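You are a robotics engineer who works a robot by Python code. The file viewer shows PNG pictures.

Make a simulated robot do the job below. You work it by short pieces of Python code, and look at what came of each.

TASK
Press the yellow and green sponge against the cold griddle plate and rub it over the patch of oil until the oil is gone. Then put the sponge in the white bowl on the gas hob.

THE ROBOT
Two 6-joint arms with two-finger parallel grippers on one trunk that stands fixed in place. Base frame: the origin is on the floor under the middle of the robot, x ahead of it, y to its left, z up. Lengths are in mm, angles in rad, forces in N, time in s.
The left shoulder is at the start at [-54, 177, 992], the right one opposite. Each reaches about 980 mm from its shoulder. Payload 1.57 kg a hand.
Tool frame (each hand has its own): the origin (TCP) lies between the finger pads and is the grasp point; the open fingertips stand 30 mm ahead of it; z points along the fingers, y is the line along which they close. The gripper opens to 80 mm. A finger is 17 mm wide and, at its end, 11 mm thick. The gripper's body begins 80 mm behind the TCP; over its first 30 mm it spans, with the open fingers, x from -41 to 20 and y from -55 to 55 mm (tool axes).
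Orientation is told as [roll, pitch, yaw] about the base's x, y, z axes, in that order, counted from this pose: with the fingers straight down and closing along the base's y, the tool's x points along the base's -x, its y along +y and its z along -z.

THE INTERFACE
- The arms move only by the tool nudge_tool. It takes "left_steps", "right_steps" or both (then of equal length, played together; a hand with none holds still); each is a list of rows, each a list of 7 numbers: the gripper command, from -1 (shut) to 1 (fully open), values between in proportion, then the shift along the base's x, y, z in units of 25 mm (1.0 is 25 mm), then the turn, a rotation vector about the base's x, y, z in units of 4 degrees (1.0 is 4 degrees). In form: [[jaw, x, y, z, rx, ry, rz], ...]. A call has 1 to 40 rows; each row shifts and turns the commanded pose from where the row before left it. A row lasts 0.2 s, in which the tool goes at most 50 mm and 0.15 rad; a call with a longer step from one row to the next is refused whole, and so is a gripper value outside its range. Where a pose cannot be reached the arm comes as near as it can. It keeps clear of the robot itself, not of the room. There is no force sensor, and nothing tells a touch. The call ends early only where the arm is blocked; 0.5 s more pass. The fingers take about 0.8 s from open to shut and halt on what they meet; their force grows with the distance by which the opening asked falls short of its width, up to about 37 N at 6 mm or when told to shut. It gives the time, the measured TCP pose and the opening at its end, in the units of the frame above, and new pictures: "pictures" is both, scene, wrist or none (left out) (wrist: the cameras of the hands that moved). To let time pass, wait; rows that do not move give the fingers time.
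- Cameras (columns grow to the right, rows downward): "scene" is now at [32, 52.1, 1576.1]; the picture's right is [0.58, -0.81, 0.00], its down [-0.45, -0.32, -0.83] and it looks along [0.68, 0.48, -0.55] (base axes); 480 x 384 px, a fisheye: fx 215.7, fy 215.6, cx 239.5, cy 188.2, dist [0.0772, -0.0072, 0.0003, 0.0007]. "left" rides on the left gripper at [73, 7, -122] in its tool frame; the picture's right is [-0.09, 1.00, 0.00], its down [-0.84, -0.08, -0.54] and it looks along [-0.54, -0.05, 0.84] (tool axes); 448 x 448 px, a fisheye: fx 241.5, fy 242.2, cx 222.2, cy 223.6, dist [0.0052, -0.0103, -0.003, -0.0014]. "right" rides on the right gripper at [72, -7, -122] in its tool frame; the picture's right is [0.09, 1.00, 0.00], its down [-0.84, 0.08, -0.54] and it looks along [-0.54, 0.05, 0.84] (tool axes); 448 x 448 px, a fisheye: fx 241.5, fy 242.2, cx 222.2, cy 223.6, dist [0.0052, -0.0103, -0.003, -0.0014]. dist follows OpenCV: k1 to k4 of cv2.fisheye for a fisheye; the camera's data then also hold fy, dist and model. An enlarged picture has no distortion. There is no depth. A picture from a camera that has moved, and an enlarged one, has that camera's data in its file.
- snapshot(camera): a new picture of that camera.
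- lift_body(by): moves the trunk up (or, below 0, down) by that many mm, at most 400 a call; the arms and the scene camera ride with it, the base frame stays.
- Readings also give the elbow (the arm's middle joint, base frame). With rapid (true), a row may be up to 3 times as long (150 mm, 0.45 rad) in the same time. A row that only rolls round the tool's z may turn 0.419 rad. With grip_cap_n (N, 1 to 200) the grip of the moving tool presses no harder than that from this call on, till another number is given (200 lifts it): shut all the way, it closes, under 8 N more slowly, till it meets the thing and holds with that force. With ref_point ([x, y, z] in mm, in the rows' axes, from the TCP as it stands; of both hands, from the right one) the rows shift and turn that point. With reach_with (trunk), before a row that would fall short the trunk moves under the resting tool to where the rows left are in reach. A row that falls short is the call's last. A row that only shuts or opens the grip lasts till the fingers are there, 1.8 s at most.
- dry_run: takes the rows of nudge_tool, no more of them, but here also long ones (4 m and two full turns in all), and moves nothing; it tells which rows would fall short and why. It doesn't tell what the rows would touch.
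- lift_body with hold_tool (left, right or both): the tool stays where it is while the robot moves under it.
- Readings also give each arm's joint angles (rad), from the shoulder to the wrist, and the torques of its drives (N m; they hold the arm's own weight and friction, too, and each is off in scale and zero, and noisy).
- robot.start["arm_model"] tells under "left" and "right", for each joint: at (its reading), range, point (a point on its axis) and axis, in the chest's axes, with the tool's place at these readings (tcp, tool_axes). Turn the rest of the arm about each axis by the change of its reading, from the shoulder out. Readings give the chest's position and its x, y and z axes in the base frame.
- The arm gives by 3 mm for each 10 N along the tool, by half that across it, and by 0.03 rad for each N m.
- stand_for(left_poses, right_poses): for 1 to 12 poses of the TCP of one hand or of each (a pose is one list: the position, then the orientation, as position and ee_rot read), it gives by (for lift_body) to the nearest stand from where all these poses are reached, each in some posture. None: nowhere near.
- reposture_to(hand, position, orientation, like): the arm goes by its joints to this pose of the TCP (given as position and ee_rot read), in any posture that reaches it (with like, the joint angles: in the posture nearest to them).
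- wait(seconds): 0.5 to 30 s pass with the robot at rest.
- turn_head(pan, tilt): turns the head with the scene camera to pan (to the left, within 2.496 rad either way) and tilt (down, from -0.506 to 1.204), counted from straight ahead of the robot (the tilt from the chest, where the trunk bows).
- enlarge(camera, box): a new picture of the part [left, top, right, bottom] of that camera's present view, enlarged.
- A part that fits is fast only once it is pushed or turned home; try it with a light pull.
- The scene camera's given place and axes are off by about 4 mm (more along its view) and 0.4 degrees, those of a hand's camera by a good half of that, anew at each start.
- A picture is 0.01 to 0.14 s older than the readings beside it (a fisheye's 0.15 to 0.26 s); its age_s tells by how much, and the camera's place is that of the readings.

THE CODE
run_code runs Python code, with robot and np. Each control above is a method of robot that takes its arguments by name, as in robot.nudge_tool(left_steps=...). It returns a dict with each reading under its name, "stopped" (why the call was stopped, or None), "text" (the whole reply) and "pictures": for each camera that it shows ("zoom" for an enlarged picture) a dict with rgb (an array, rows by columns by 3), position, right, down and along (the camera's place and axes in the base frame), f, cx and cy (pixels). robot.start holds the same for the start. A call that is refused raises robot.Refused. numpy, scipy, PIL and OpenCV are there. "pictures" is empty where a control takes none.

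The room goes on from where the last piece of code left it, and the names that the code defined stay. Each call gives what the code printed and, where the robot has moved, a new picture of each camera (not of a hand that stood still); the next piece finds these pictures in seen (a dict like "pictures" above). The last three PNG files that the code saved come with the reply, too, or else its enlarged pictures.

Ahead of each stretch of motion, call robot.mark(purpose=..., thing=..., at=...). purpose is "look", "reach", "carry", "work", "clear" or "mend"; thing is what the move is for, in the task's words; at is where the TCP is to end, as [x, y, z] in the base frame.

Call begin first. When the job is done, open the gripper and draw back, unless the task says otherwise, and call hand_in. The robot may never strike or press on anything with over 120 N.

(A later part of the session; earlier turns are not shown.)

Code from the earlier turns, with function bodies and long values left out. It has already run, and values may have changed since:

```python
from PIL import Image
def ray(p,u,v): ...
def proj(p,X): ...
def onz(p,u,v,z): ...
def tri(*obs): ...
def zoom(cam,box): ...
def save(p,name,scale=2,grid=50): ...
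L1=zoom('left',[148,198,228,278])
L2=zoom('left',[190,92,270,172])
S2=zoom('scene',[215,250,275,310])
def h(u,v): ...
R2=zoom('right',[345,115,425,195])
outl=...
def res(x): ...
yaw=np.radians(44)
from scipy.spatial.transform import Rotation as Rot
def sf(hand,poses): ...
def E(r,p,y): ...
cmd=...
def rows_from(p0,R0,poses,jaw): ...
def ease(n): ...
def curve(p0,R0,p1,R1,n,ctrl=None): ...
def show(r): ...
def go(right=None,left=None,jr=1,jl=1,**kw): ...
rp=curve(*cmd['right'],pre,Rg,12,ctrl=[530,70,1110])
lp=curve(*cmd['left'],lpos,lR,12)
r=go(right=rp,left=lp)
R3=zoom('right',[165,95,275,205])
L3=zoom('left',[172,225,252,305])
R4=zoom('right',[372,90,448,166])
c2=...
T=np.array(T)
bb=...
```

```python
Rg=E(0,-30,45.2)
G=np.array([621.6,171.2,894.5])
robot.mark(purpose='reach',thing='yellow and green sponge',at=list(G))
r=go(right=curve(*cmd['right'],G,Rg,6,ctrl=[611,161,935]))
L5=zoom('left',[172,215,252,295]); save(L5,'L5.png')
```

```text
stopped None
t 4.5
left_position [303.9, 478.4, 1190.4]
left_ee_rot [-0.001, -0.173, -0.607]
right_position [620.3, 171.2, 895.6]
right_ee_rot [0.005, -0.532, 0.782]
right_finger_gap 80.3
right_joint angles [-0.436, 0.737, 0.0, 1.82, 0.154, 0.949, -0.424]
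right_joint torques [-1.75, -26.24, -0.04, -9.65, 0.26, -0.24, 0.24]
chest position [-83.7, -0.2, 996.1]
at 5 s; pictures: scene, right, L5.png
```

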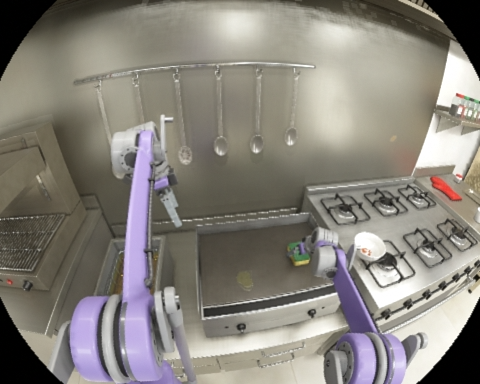

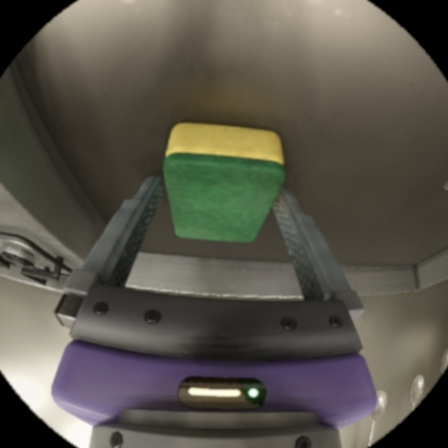

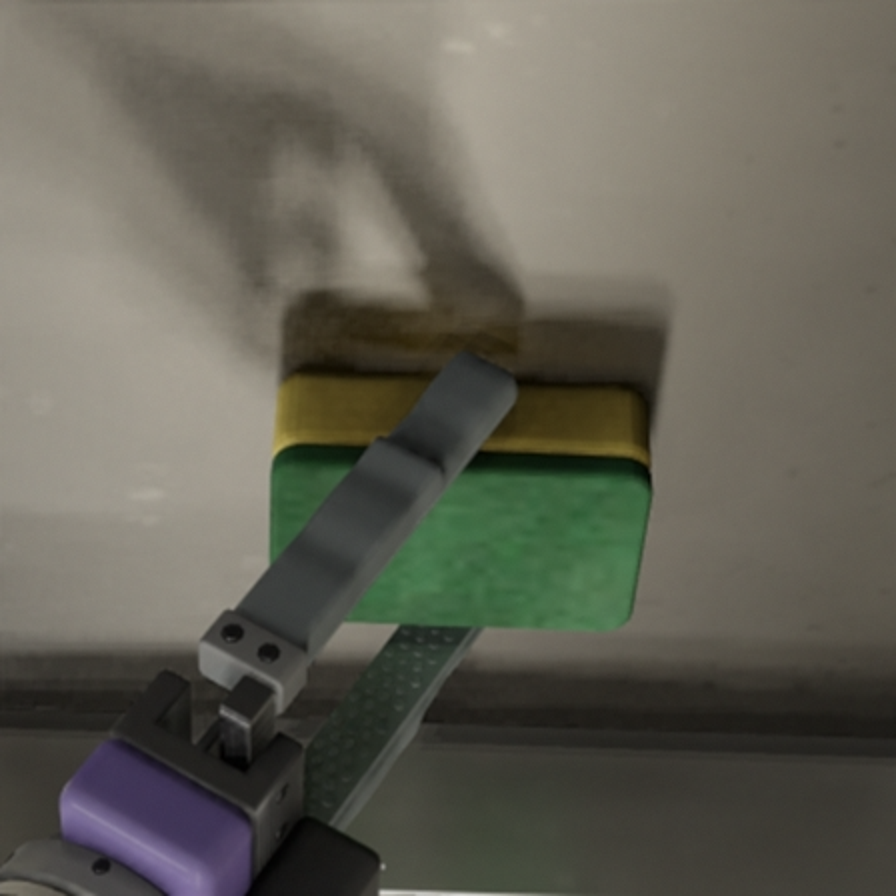

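```python
r=go(right=[tuple(cmd['right'])],jr=-1)
B2=zoom('scene',[342,218,402,278]); save(B2,'B2.png')
L5=zoom('left',[172,215,252,295]); save(L5,'L5.png')
Rgrip=robot.snapshot(camera='right')['pictures']['right']
```

```text
stopped None
t 6.5
left_position [303.7, 478.4, 1190.4]
left_ee_rot [-0.001, -0.173, -0.607]
right_position [620.1, 170.5, 897.9]
right_ee_rot [0.005, -0.526, 0.781]
right_finger_gap 17.4
right_joint angles [-0.436, 0.735, 0.0, 1.815, 0.154, 0.953, -0.424]
right_joint torques [-1.88, -25.54, -0.45, -7.88, 0.03, 0.28, 0.09]
chest position [-83.9, -0.2, 996.0]
at 7 s; pictures: scene, right, B2.png, L5.png
```

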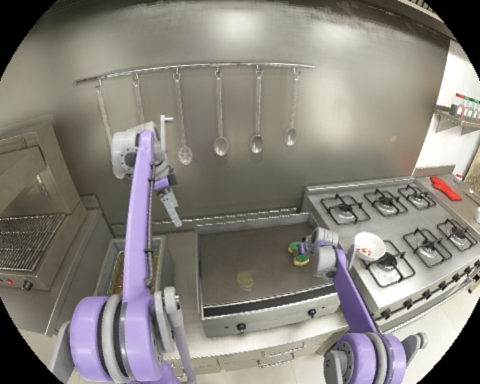

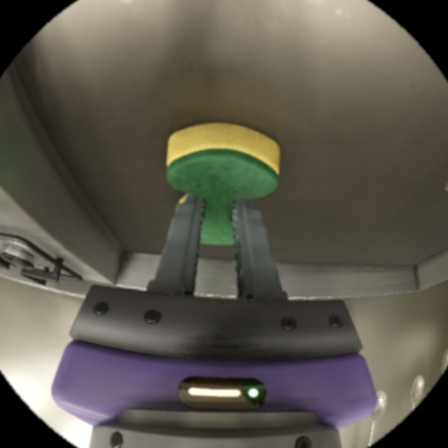

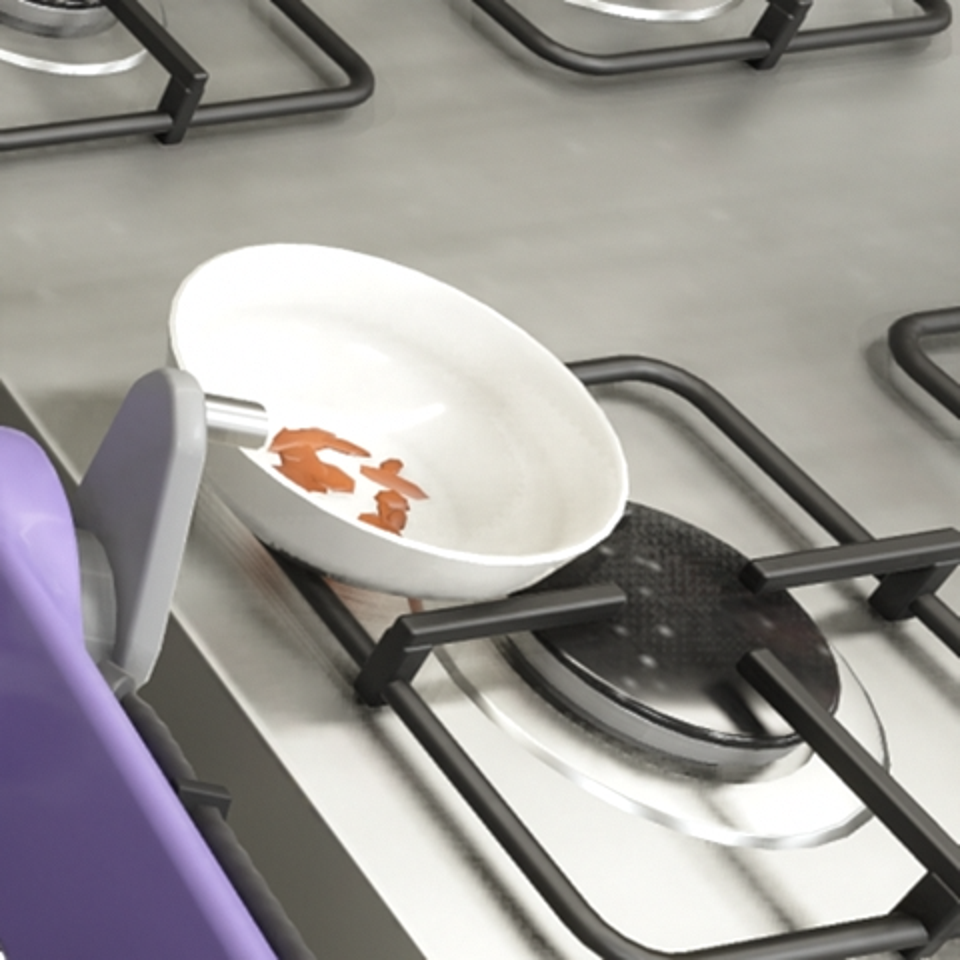

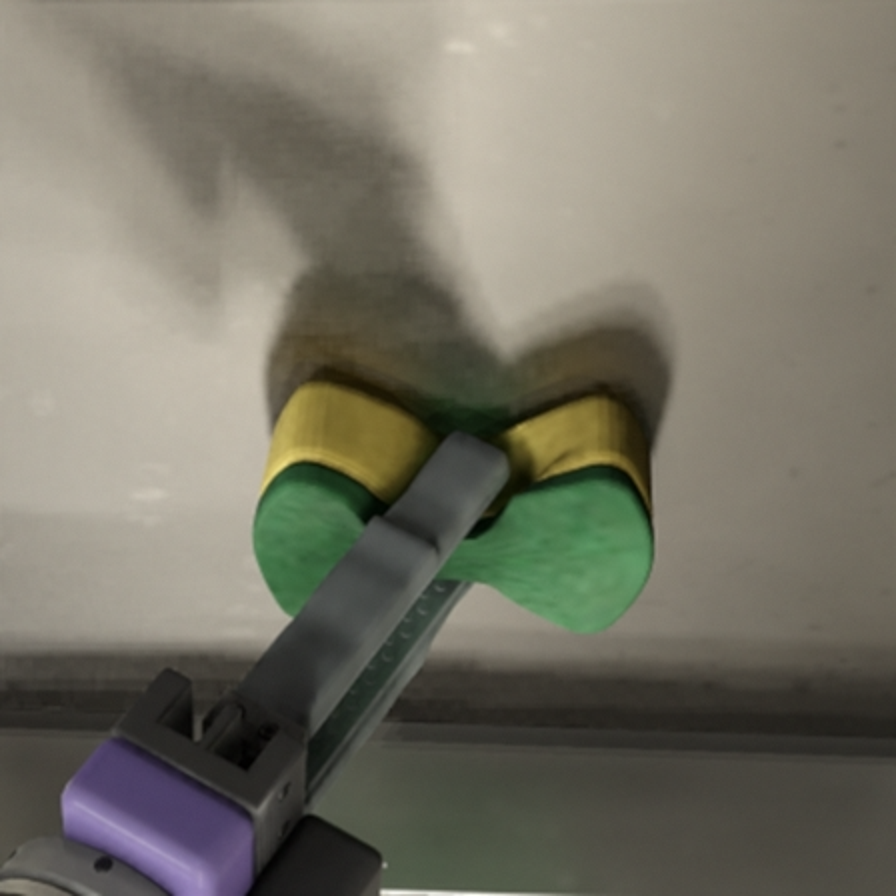

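```python
ya=np.radians(45.2); A=np.array([np.cos(ya),np.sin(ya),0]); Bv=np.array([-np.sin(ya),np.cos(ya),0]); Z=np.array([0,0,1.])
zp=855
O=np.array([onz(L2,*h(*q),zp) for q in outl]); print('oil a',(O@A).min(),(O@A).max(),'b',(O@Bv).min(),(O@Bv).max())
print(np.c_[O@A,O@Bv])
for q in [(0,865),(480,783),(959,700)]:
    X=onz(S2,*h(*q),zp);print('front edge',X@A,X@Bv)
for q in [(228,0),(0,335)]:
    X=onz(L2,*h(*q),zp);print('front edge L',X@A,X@Bv)
Ln=robot.snapshot(camera='left')['pictures']['left']
for q in [(142,118),(322,135)]:
    X=onz(Ln,*q,zp);print('left wall',X@A,X@Bv)
print('sponge',np.array([630,179.3,0])@A,np.array([630,179.3,0])@Bv,'cmd',G@A,G@Bv)
```

```text
oil a 449.1408500481441 541.7487945438619 b -116.16075724081492 -50.582597224438004
[[ 453.09  -76.23]
 [ 467.13  -64.64]
 [ 485.65  -52.59]
 [ 498.66  -50.58]
 [ 516.7   -53.62]
 [ 535.    -61.85]
 [ 541.75  -74.5 ]
 [ 538.4   -91.02]
 [ 540.08 -107.69]
 [ 537.   -113.91]
 [ 523.48 -116.16]
 [ 504.41 -109.02]
 [ 479.87 -109.72]
 [ 462.05 -105.59]
 [ 452.37  -97.66]
 [ 449.14  -85.97]]
front edge 419.8830886396832 47.490843696785824
front edge 419.3930304148531 -67.72062297286449
front edge 419.1590322272026 -188.15289219515532
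front edge L 414.0141930406939 -47.05913459528745
front edge L 413.79370632200477 -115.13844696306747
left wall 411.795056131792 70.78879683385588
left wall 768.419003530444 66.84300191138706
sponge 571.1455853380628 -320.68865017153576 cmd 559.4791350084228 -320.43579308533407
at 7 s; pictures: none, as the robot has not moved
```

```python
def P(a,b,z): return a*A+b*Bv+z*Z
def bez(pts,n):
    from math import comb
    pts=[np.array(p,float) for p in pts];m=len(pts)-1
    return [sum(comb(m,i)*(1-s)**(m-i)*s**i*pts[i] for i in range(m+1)) for s in ease(n)]
W0=P(484,-150,892)
path=[(p,Rg) for p in bez([G,G+[0,0,45],P(484,-160,945),W0],10)]
robot.mark(purpose='carry',thing='sponge to the patch of oil',at=list(W0))
r=go(right=path,jr=-1)
print(W0)
L6=zoom('left',[150,155,250,255]); save(L6,'L6.png')
```

```text
stopped None
t 9.0
left_position [305.2, 478.0, 1190.9]
left_ee_rot [0.0, -0.173, -0.607]
right_position [447.9, 236.3, 895.0]
right_ee_rot [-0.002, -0.527, 0.79]
right_finger_gap 17.8
right_joint angles [-0.689, 0.456, 0.0, 2.087, -0.035, 0.935, -0.115]
right_joint torques [-2.88, -19.38, -0.2, -6.35, 0.45, 0.84, 0.19]
chest position [-83.8, -0.4, 996.1]
[447.48 237.74 892.  ]
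at 9 s; pictures: scene, right, L6.png
```

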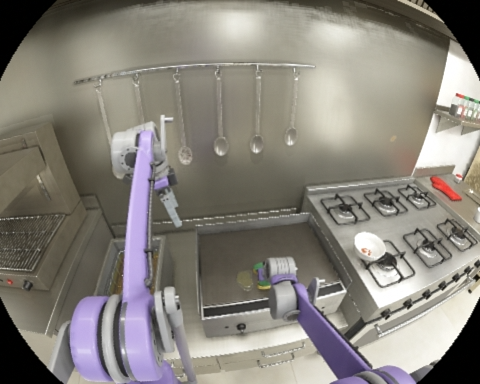

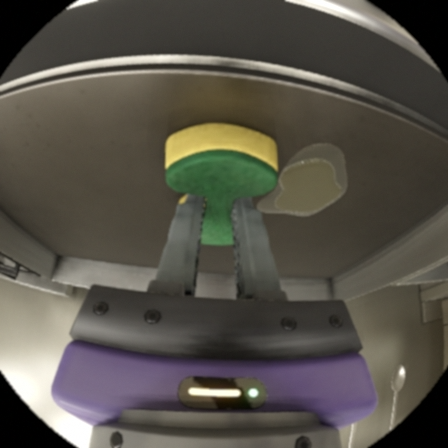

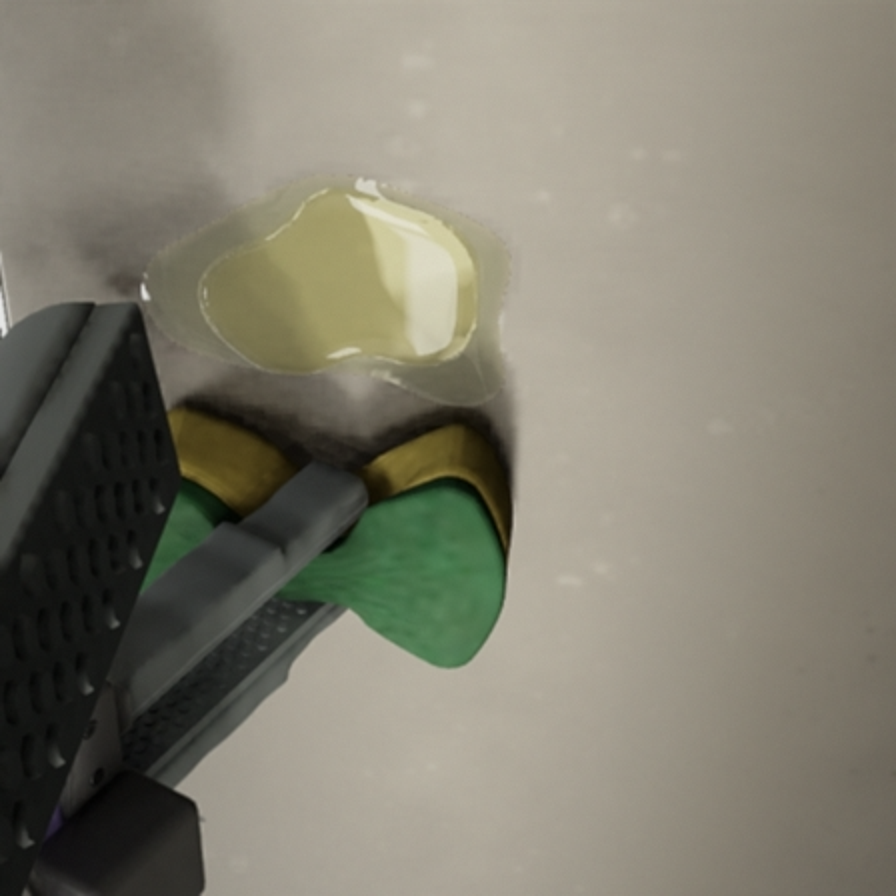

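```python
def stroke(a0,b0,a1,b1,z,n=6):
    out=[]
    for s in ease(n):
        sa=min(1,s*2.5)
        out.append((P(a0+(a1-a0)*sa,b0+(b1-b0)*s,z),Rg))
    return out
zw=891.5
path=stroke(484,-150,484,-28,zw)+stroke(484,-28,497,-140,zw)+stroke(497,-140,472,-28,zw)+stroke(472,-28,484,-155,zw)
robot.mark(purpose='work',thing='rub the sponge over the patch of oil',at=list(path[-1][0]))
r=go(right=path,jr=-1)
L6=zoom('left',[150,145,250,245]); save(L6,'L6.png')
R6=zoom('right',[255,110,395,250]); save(R6,'R6.png')
```

```text
stopped None
t 14.3
left_position [304.9, 478.2, 1191.0]
left_ee_rot [0.0, -0.173, -0.607]
right_position [449.4, 235.5, 895.8]
right_ee_rot [0.005, -0.523, 0.788]
right_finger_gap 17.8
right_joint angles [-0.682, 0.457, 0.0, 2.086, -0.021, 0.941, -0.127]
right_joint torques [-0.23, -20.56, -0.09, -7.18, -0.53, 0.23, 0.13]
chest position [-84.2, -0.2, 996.0]
at 14 s; pictures: scene, L6.png, R6.png
```

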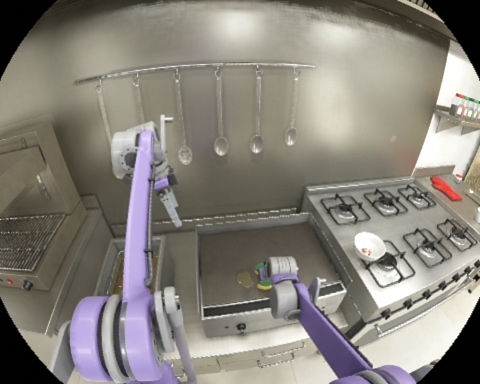

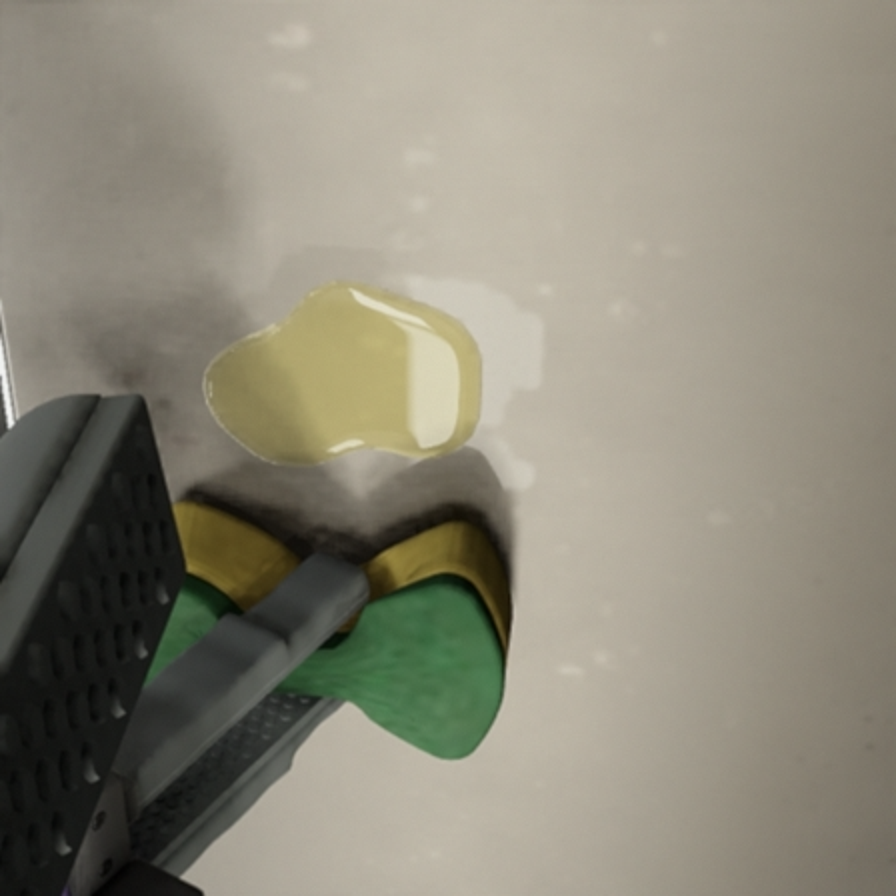

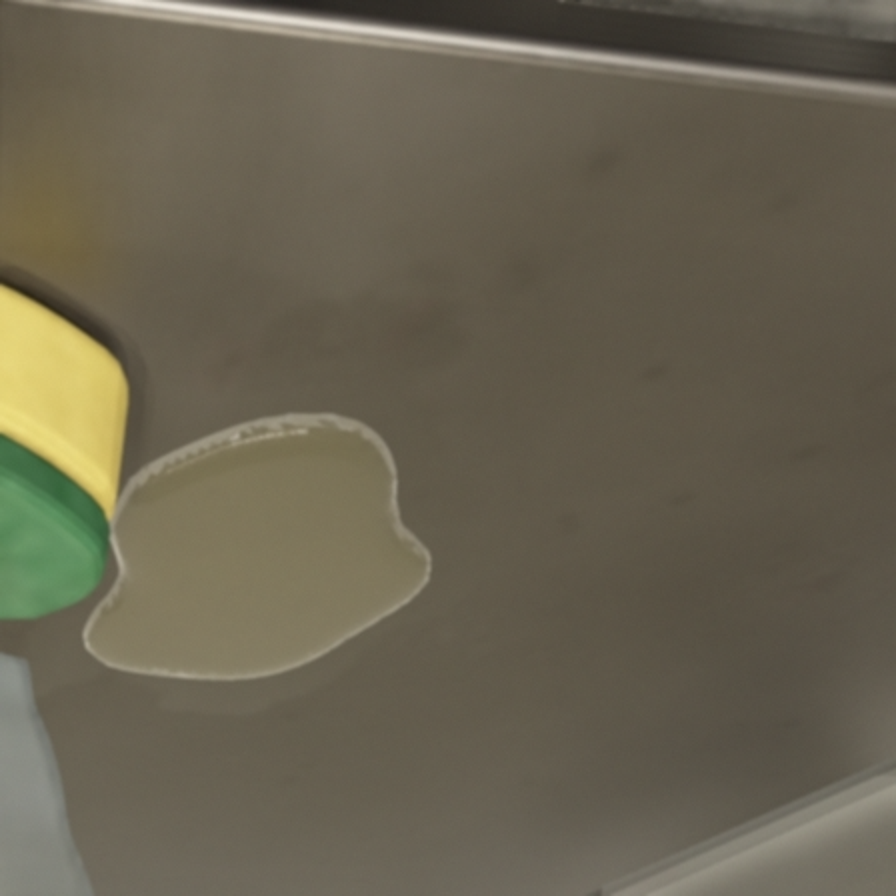

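```python
zw=889
path=stroke(484,-155,488,-42,zw)+stroke(488,-42,494,-122,zw,4)+stroke(494,-122,486,-42,zw,4)+stroke(486,-42,478,-122,zw,4)+stroke(478,-122,486,-42,zw,4)+stroke(486,-42,494,-122,zw,4)+stroke(494,-122,486,-42,zw,4)+stroke(486,-42,484,-155,zw)
robot.mark(purpose='work',thing='rub the sponge over the patch of oil',at=list(path[-1][0]))
r=go(right=path,jr=-1)
L6=zoom('left',[150,145,250,245]); save(L6,'L6.png')
R6=zoom('right',[255,110,395,250]); save(R6,'R6.png')
```

```text
stopped None
t 21.9
left_position [304.8, 478.5, 1191.2]
left_ee_rot [0.0, -0.173, -0.607]
right_position [450.1, 234.9, 893.8]
right_ee_rot [0.008, -0.526, 0.788]
right_finger_gap 17.8
right_joint angles [-0.681, 0.461, 0.0, 2.087, -0.017, 0.939, -0.129]
right_joint torques [1.09, -18.83, 0.14, -6.29, -0.77, 0.6, 0.08]
chest position [-84.2, 0.1, 996.8]
at 22 s; pictures: scene, L6.png, R6.png
```

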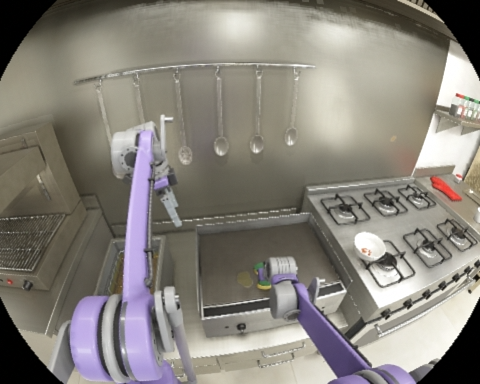

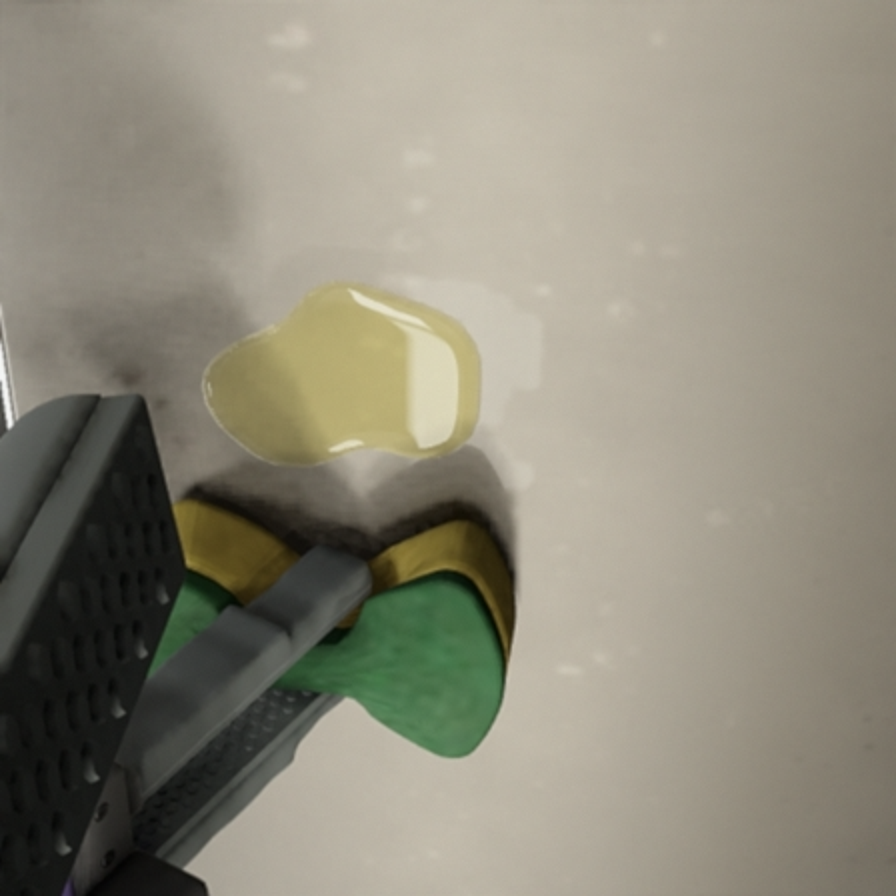

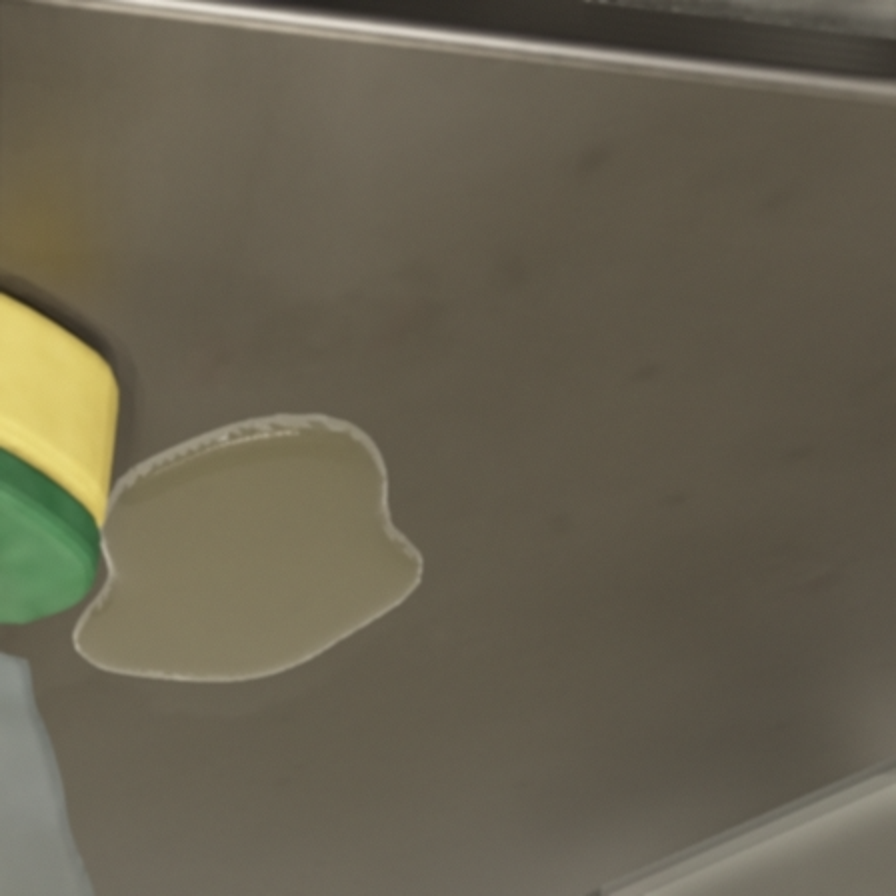

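```python
import os,glob
fs=sorted(glob.glob('*zoom*.png'));print(fs)
for f in fs[-6:]:
    im=np.array(Image.open(f).convert('RGB')).astype(float)
    print(f,im.shape,'Lcore',im[170:205,160:195].mean((0,1)),'Lbg',im[170:205,300:335].mean((0,1)),'Rcore',im[260:300,100:160].mean((0,1)),'Rbg',im[260:300,240:270].mean((0,1)))
S7=zoom('scene',[225,255,285,305]); save(S7,'S7.png')
L7=zoom('left',[160,165,220,225]); save(L7,'L7.png')
R7=zoom('right',[150,100,300,250]); save(R7,'R7.png')
```

```text
[]
at 22 s; pictures: S7.png, L7.png, R7.png
```

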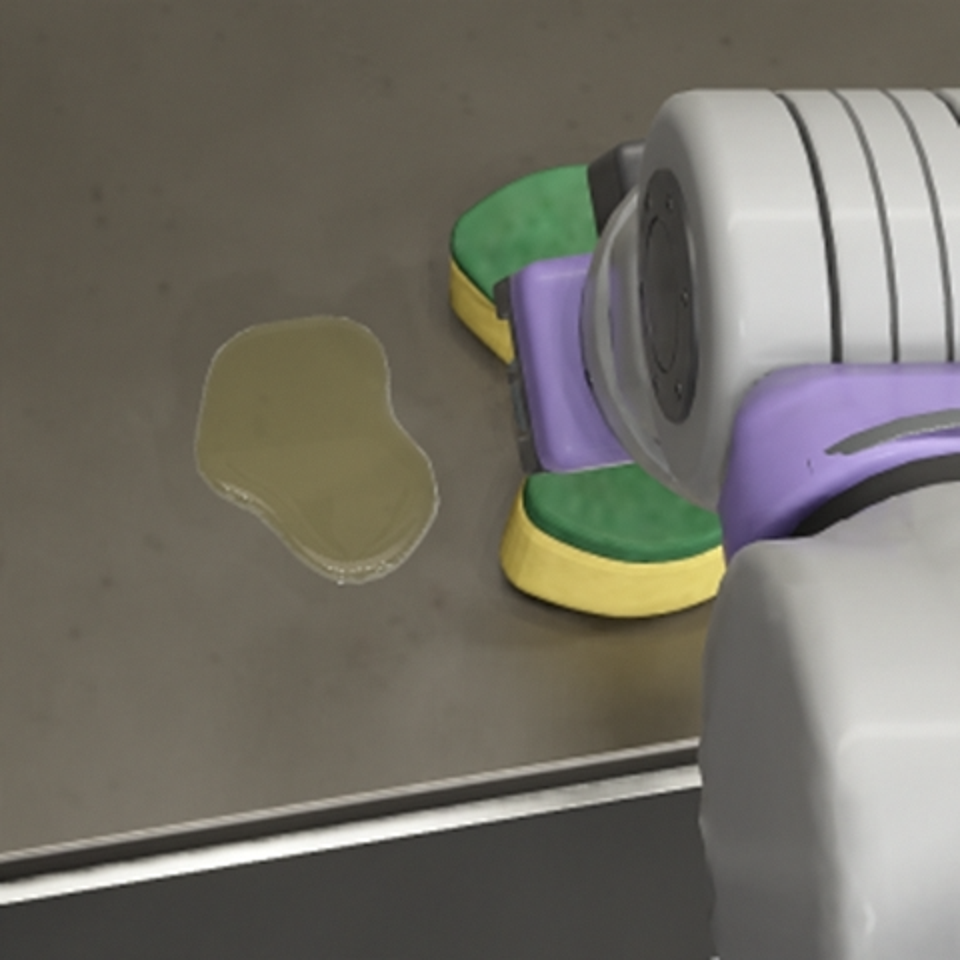

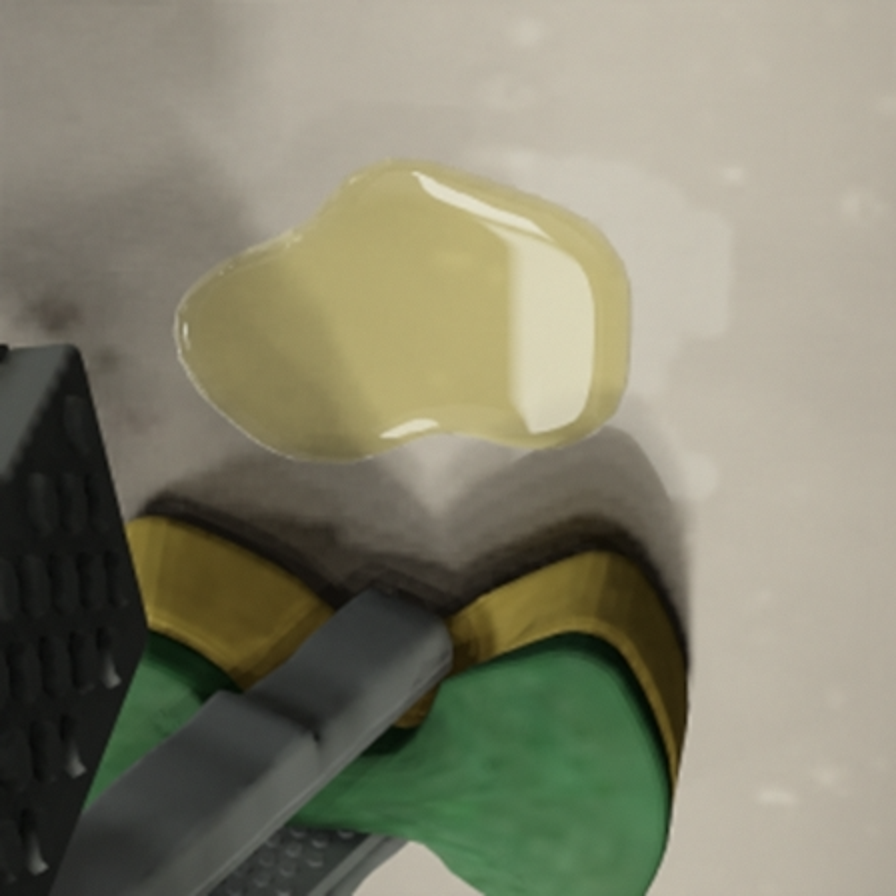

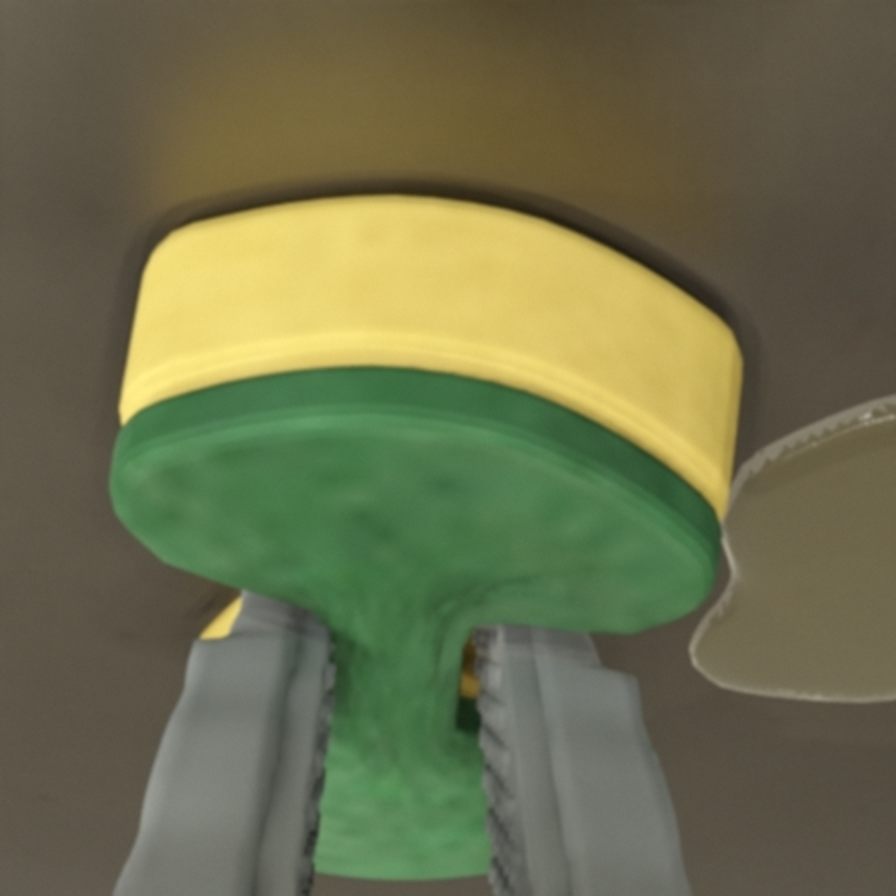

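```python
zw=883
path=stroke(484,-155,486,-42,zw)
path=[(p+Z*dz,Q) for (p,Q),dz in zip(path,[3,1,0,0,0,0])]
path+=stroke(486,-42,490,-122,zw,4)+stroke(490,-122,484,-42,zw,4)+stroke(484,-42,484,-150,zw)
robot.mark(purpose='work',thing='rub the sponge over the patch of oil',at=list(path[-1][0]))
r=go(right=path,jr=-1)
L8=zoom('left',[160,165,220,225]); save(L8,'L8.png')
R8=zoom('right',[150,90,370,250]); save(R8,'R8.png')
for q in (L7,L8): print(q['rgb'][140:180,170:220].mean((0,1)),q['rgb'][140:180,390:430].mean((0,1)))
```

```text
stopped None
t 26.4
left_position [303.1, 480.3, 1191.8]
left_ee_rot [0.0, -0.174, -0.607]
right_position [442.9, 240.7, 890.4]
right_ee_rot [0.013, -0.532, 0.789]
right_finger_gap 17.8
right_joint angles [-0.693, 0.464, 0.0, 2.103, -0.021, 0.937, -0.119]
right_joint torques [4.43, -16.1, -0.54, -4.43, -1.7, 1.31, 0.16]
chest position [-85.0, -1.0, 995.7]
[180.23 169.31 113.52] [183.77 176.58 161.4 ]
[175.49 164.88 110.45] [179.6  172.63 157.73]
at 26 s; pictures: scene, right, L8.png, R8.png
```

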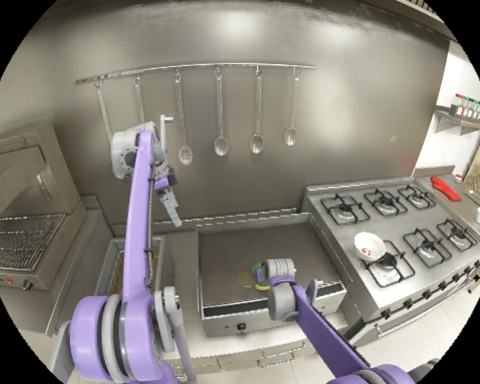

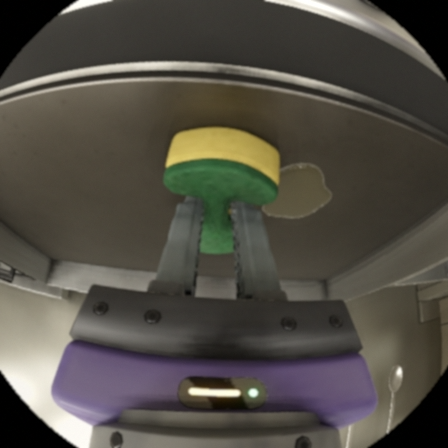

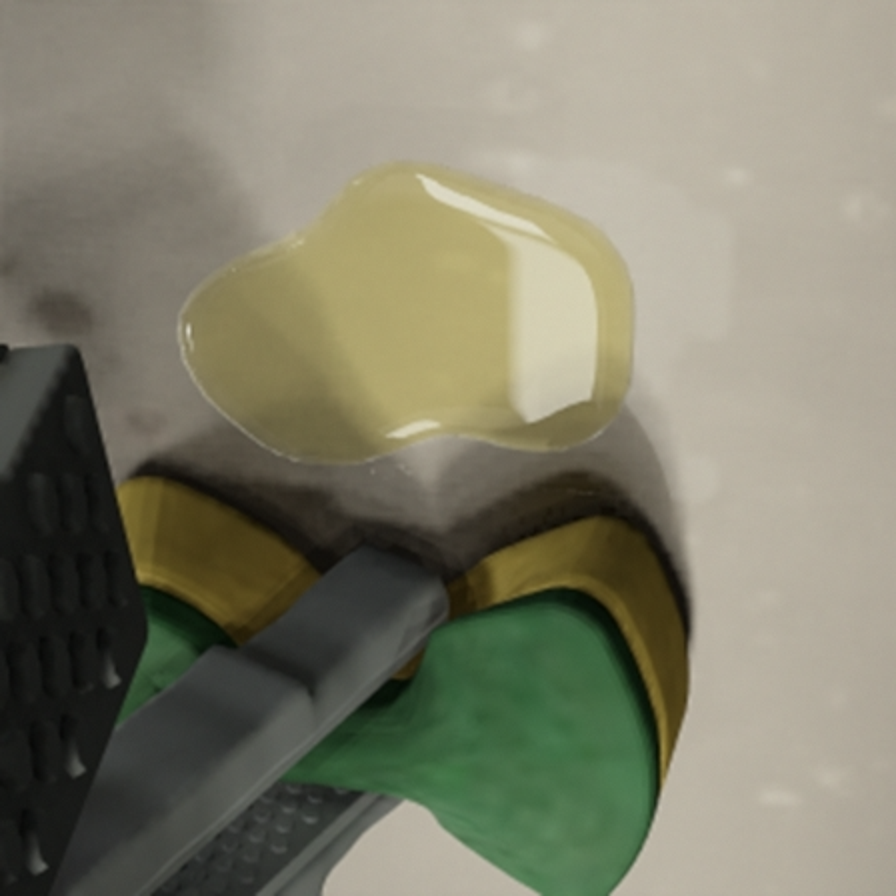

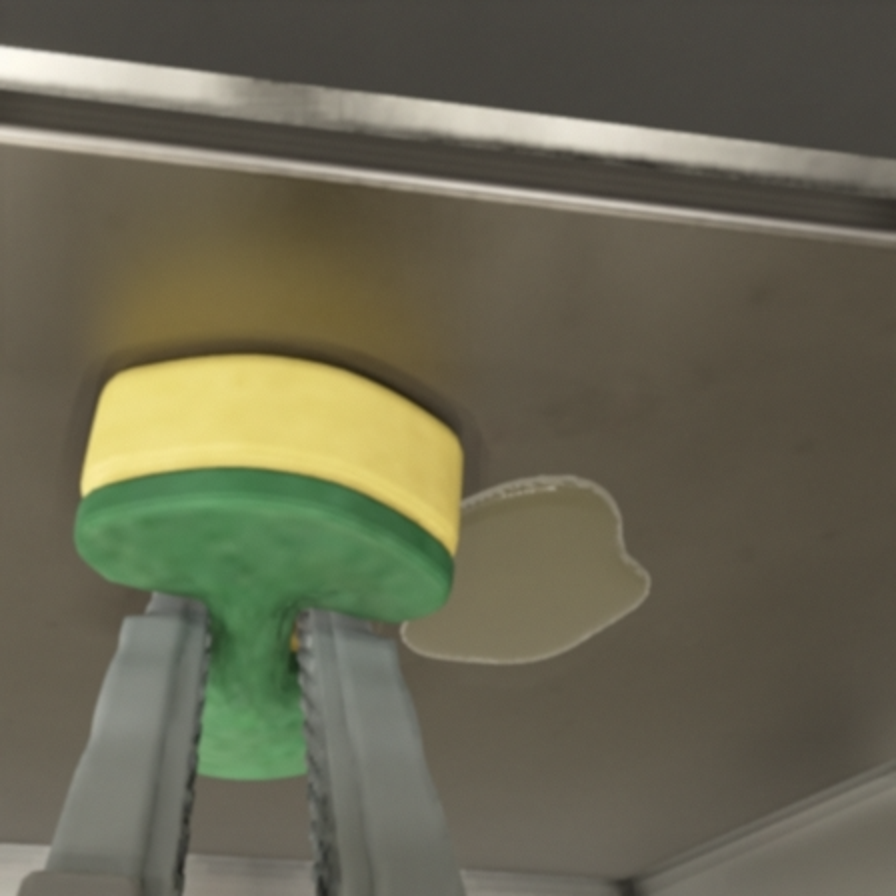

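```python
def avgz(cam,box,n=4):
    ims=[zoom(cam,box) for _ in range(n)]
    p=dict(ims[0]);p['rgb']=np.mean([i['rgb'] for i in ims],0).astype(np.uint8);return p
def enh(p,name,lo=2,hi=98):
    a=p['rgb'].astype(float);l,u=np.percentile(a,[lo,hi]);save(np.clip((a-l)/(u-l)*255,0,255).astype(np.uint8),name)
L9=avgz('left',[165,175,210,220]);enh(L9,'L9.png')
R9=avgz('right',[255,150,345,240]);enh(R9,'R9.png')
S9=avgz('scene',[230,262,266,298]);enh(S9,'S9.png',2,85)
```

```text
at 26 s; pictures: L9.png, R9.png, S9.png
```

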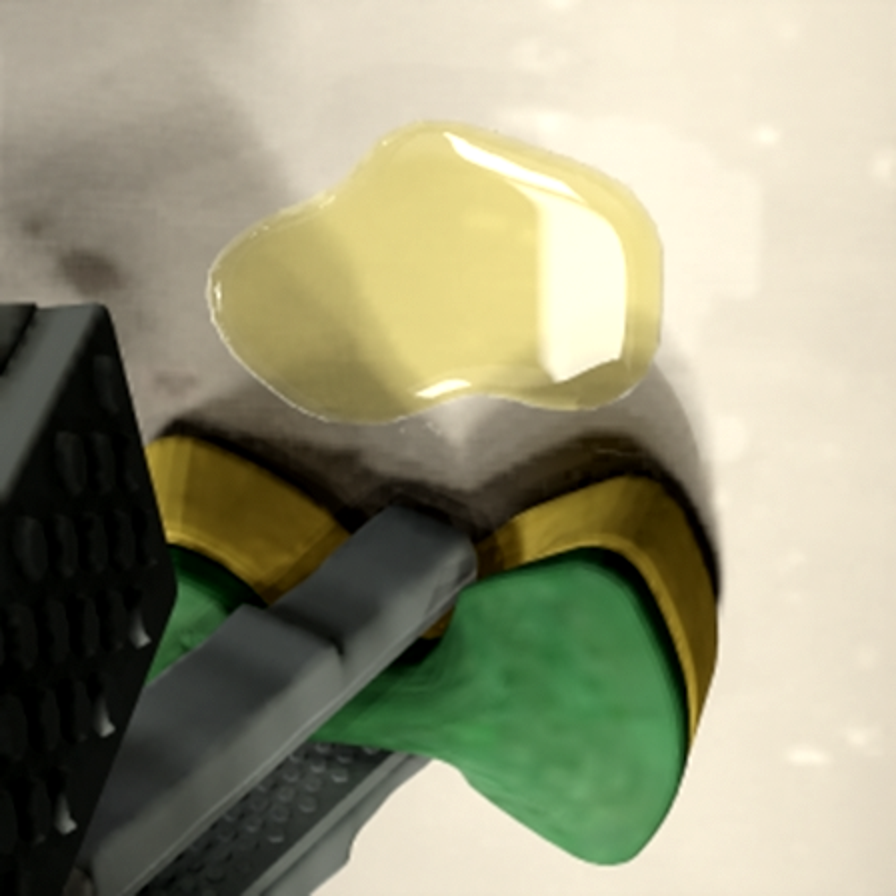

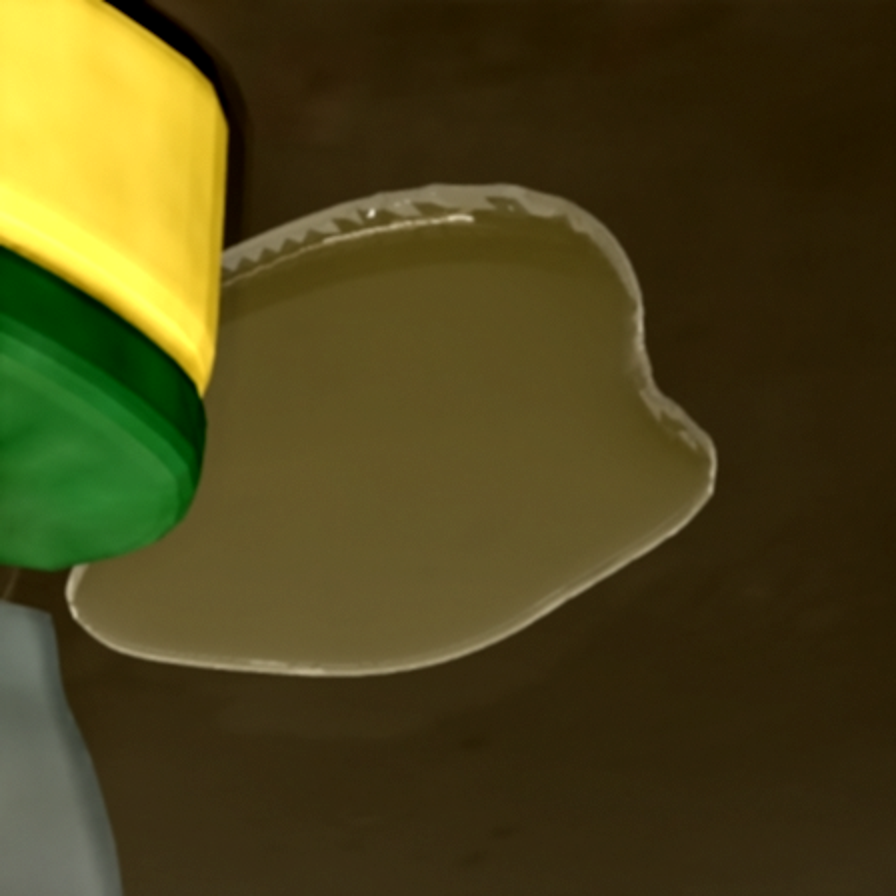

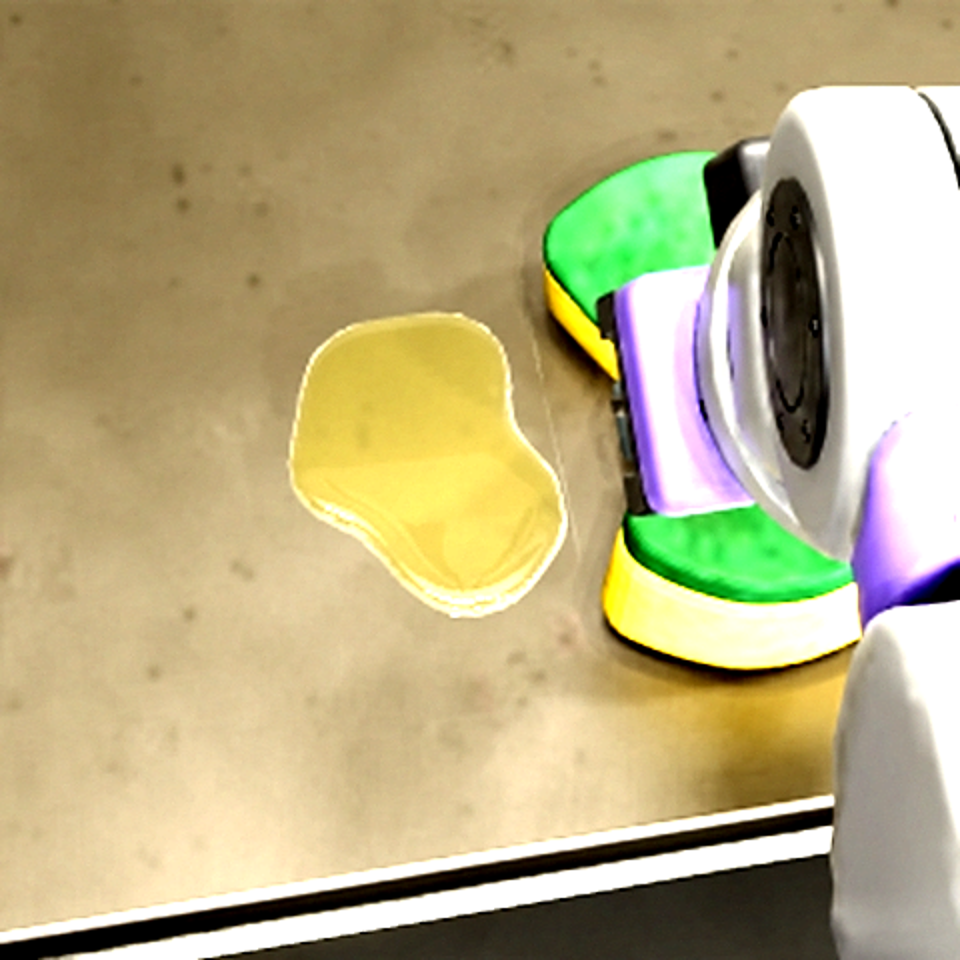

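```python
zw=876
path=stroke(484,-150,486,-42,zw,9)
path=[(p+Z*dz,Q) for (p,Q),dz in zip(path,[4,1.5,0,0,0,0,0,0,0])]
path+=stroke(486,-42,484,-160,zw,10)
robot.mark(purpose='work',thing='rub the sponge over the patch of oil',at=list(path[-1][0]))
r=go(right=path,jr=-1)
L8=zoom('left',[160,165,220,225]); save(L8,'L8.png')
S9=avgz('scene',[230,262,266,298]);enh(S9,'S9.png',2,85)
```

```text
stopped stopped in row 5 (right hand): the arm was blocked; the commanded pose is now the measured one
t 27.6
left_position [304.5, 479.6, 1190.6]
left_ee_rot [0.0, -0.173, -0.607]
right_position [430.6, 252.5, 892.3]
right_ee_rot [-0.014, -0.528, 0.789]
right_finger_gap 17.4
right_joint angles [-0.737, 0.459, 0.0, 2.105, -0.086, 0.937, -0.047]
right_joint torques [-1.75, -18.04, 0.05, -7.13, 0.35, 0.06, 0.08]
chest position [-85.3, 0.7, 997.1]
at 28 s; pictures: scene, right, L8.png, S9.png
```

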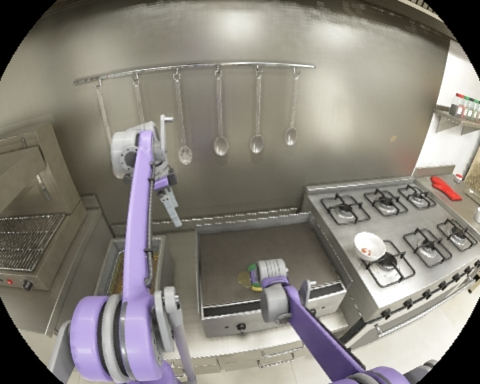

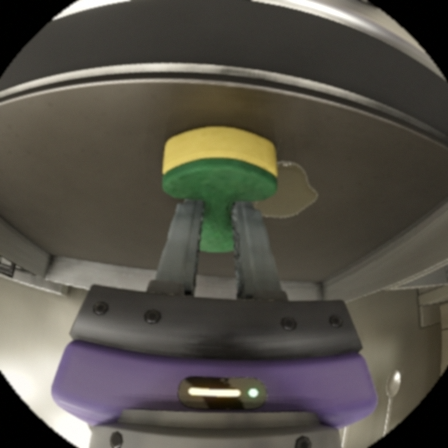

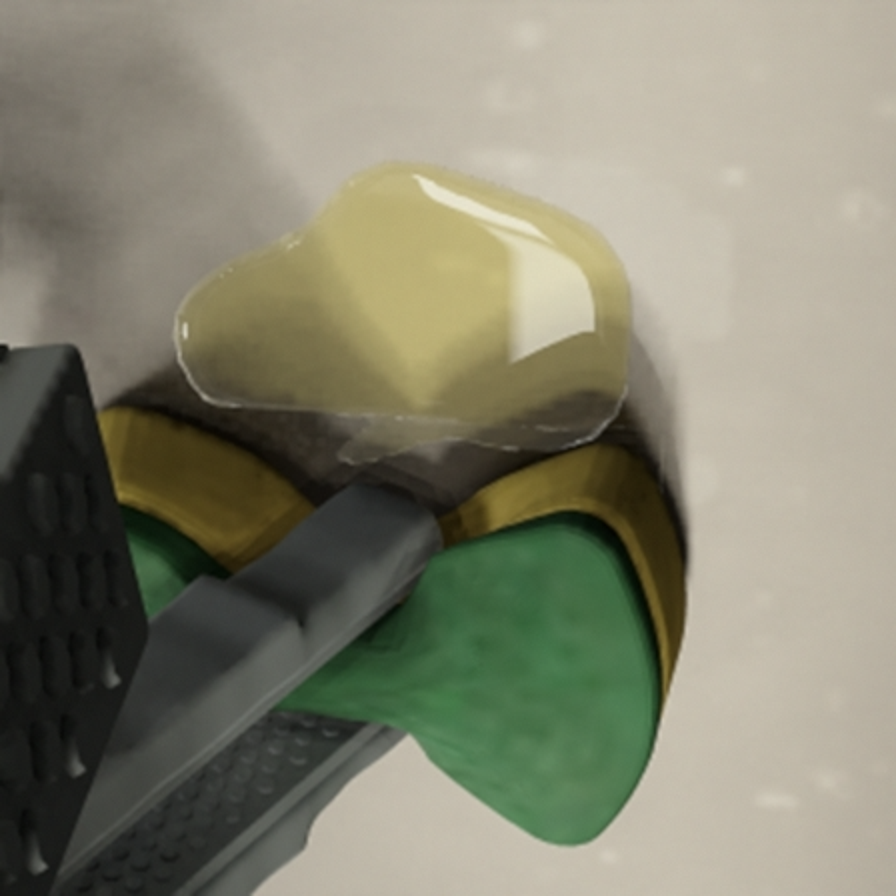

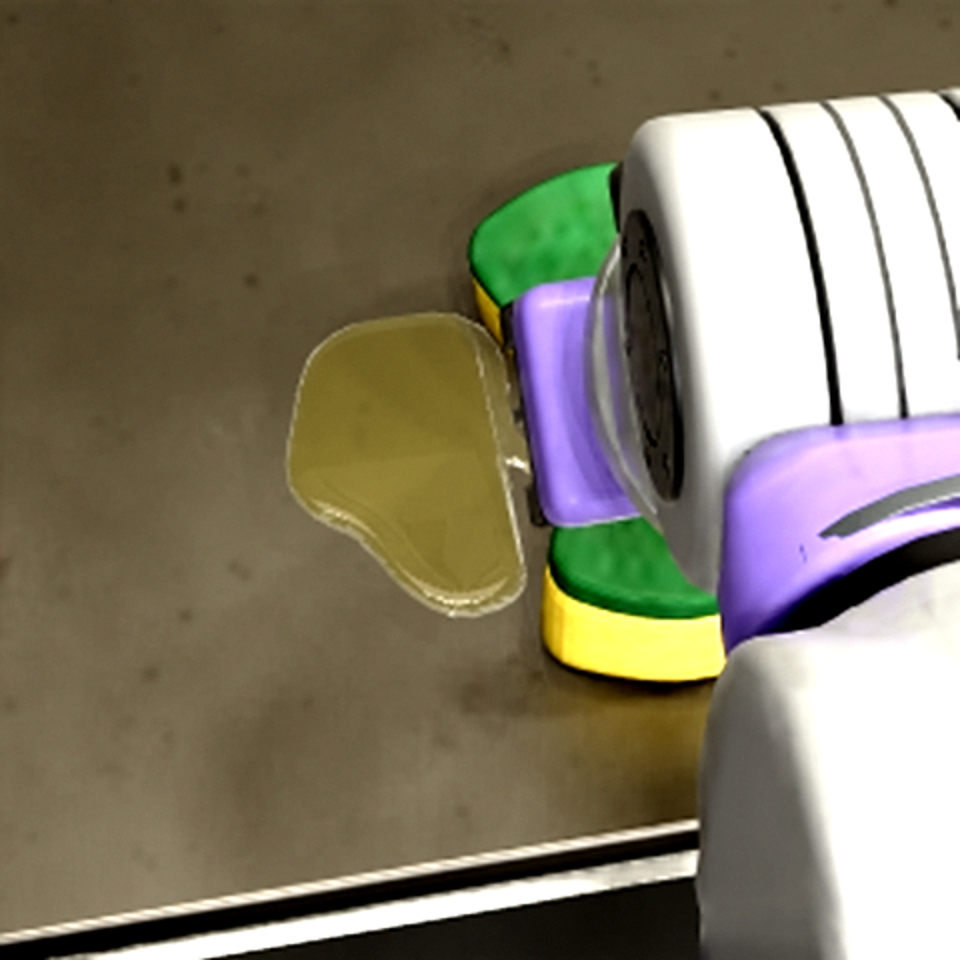

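```python
cmd['right']=[np.array(r['right_position'],float),Rot.from_euler('xyz',r['right_ee_rot'])]
p0=cmd['right'][0];print(p0@A,p0@Bv)
a0,b0=p0@A,p0@Bv
path=[(P(a0,b0+1,888),Rg),(P(a0,b0+4,884),Rg),(P(a0,b0+9,882.5),Rg)]+[(P(a0,b0+9+8*i,882.5),Rg) for i in range(1,5)]
robot.mark(purpose='work',thing='rub the sponge over the patch of oil',at=list(path[-1][0]))
r=go(right=path,jr=-1)
print(np.array(r['right_position'])@A,np.array(r['right_position'])@Bv,path[-1][0]@Bv)
L8=zoom('left',[160,160,220,220]); save(L8,'L8.png')
```

```text
482.5821017857954 -127.62102113681836
stopped None
t 29.5
left_position [304.9, 477.3, 1191.0]
left_ee_rot [0.001, -0.174, -0.607]
right_position [404.4, 274.9, 890.2]
right_ee_rot [-0.014, -0.532, 0.793]
right_finger_gap 16.8
right_joint angles [-0.803, 0.463, 0.0, 2.128, -0.129, 0.942, 0.028]
right_joint torques [-7.96, -12.07, -0.05, -1.37, 3.06, 2.42, 0.13]
chest position [-85.4, -1.3, 997.1]
480.0150699831672 -93.24646153637693 -86.62102113681836
at 29 s; pictures: scene, right, L8.png
```

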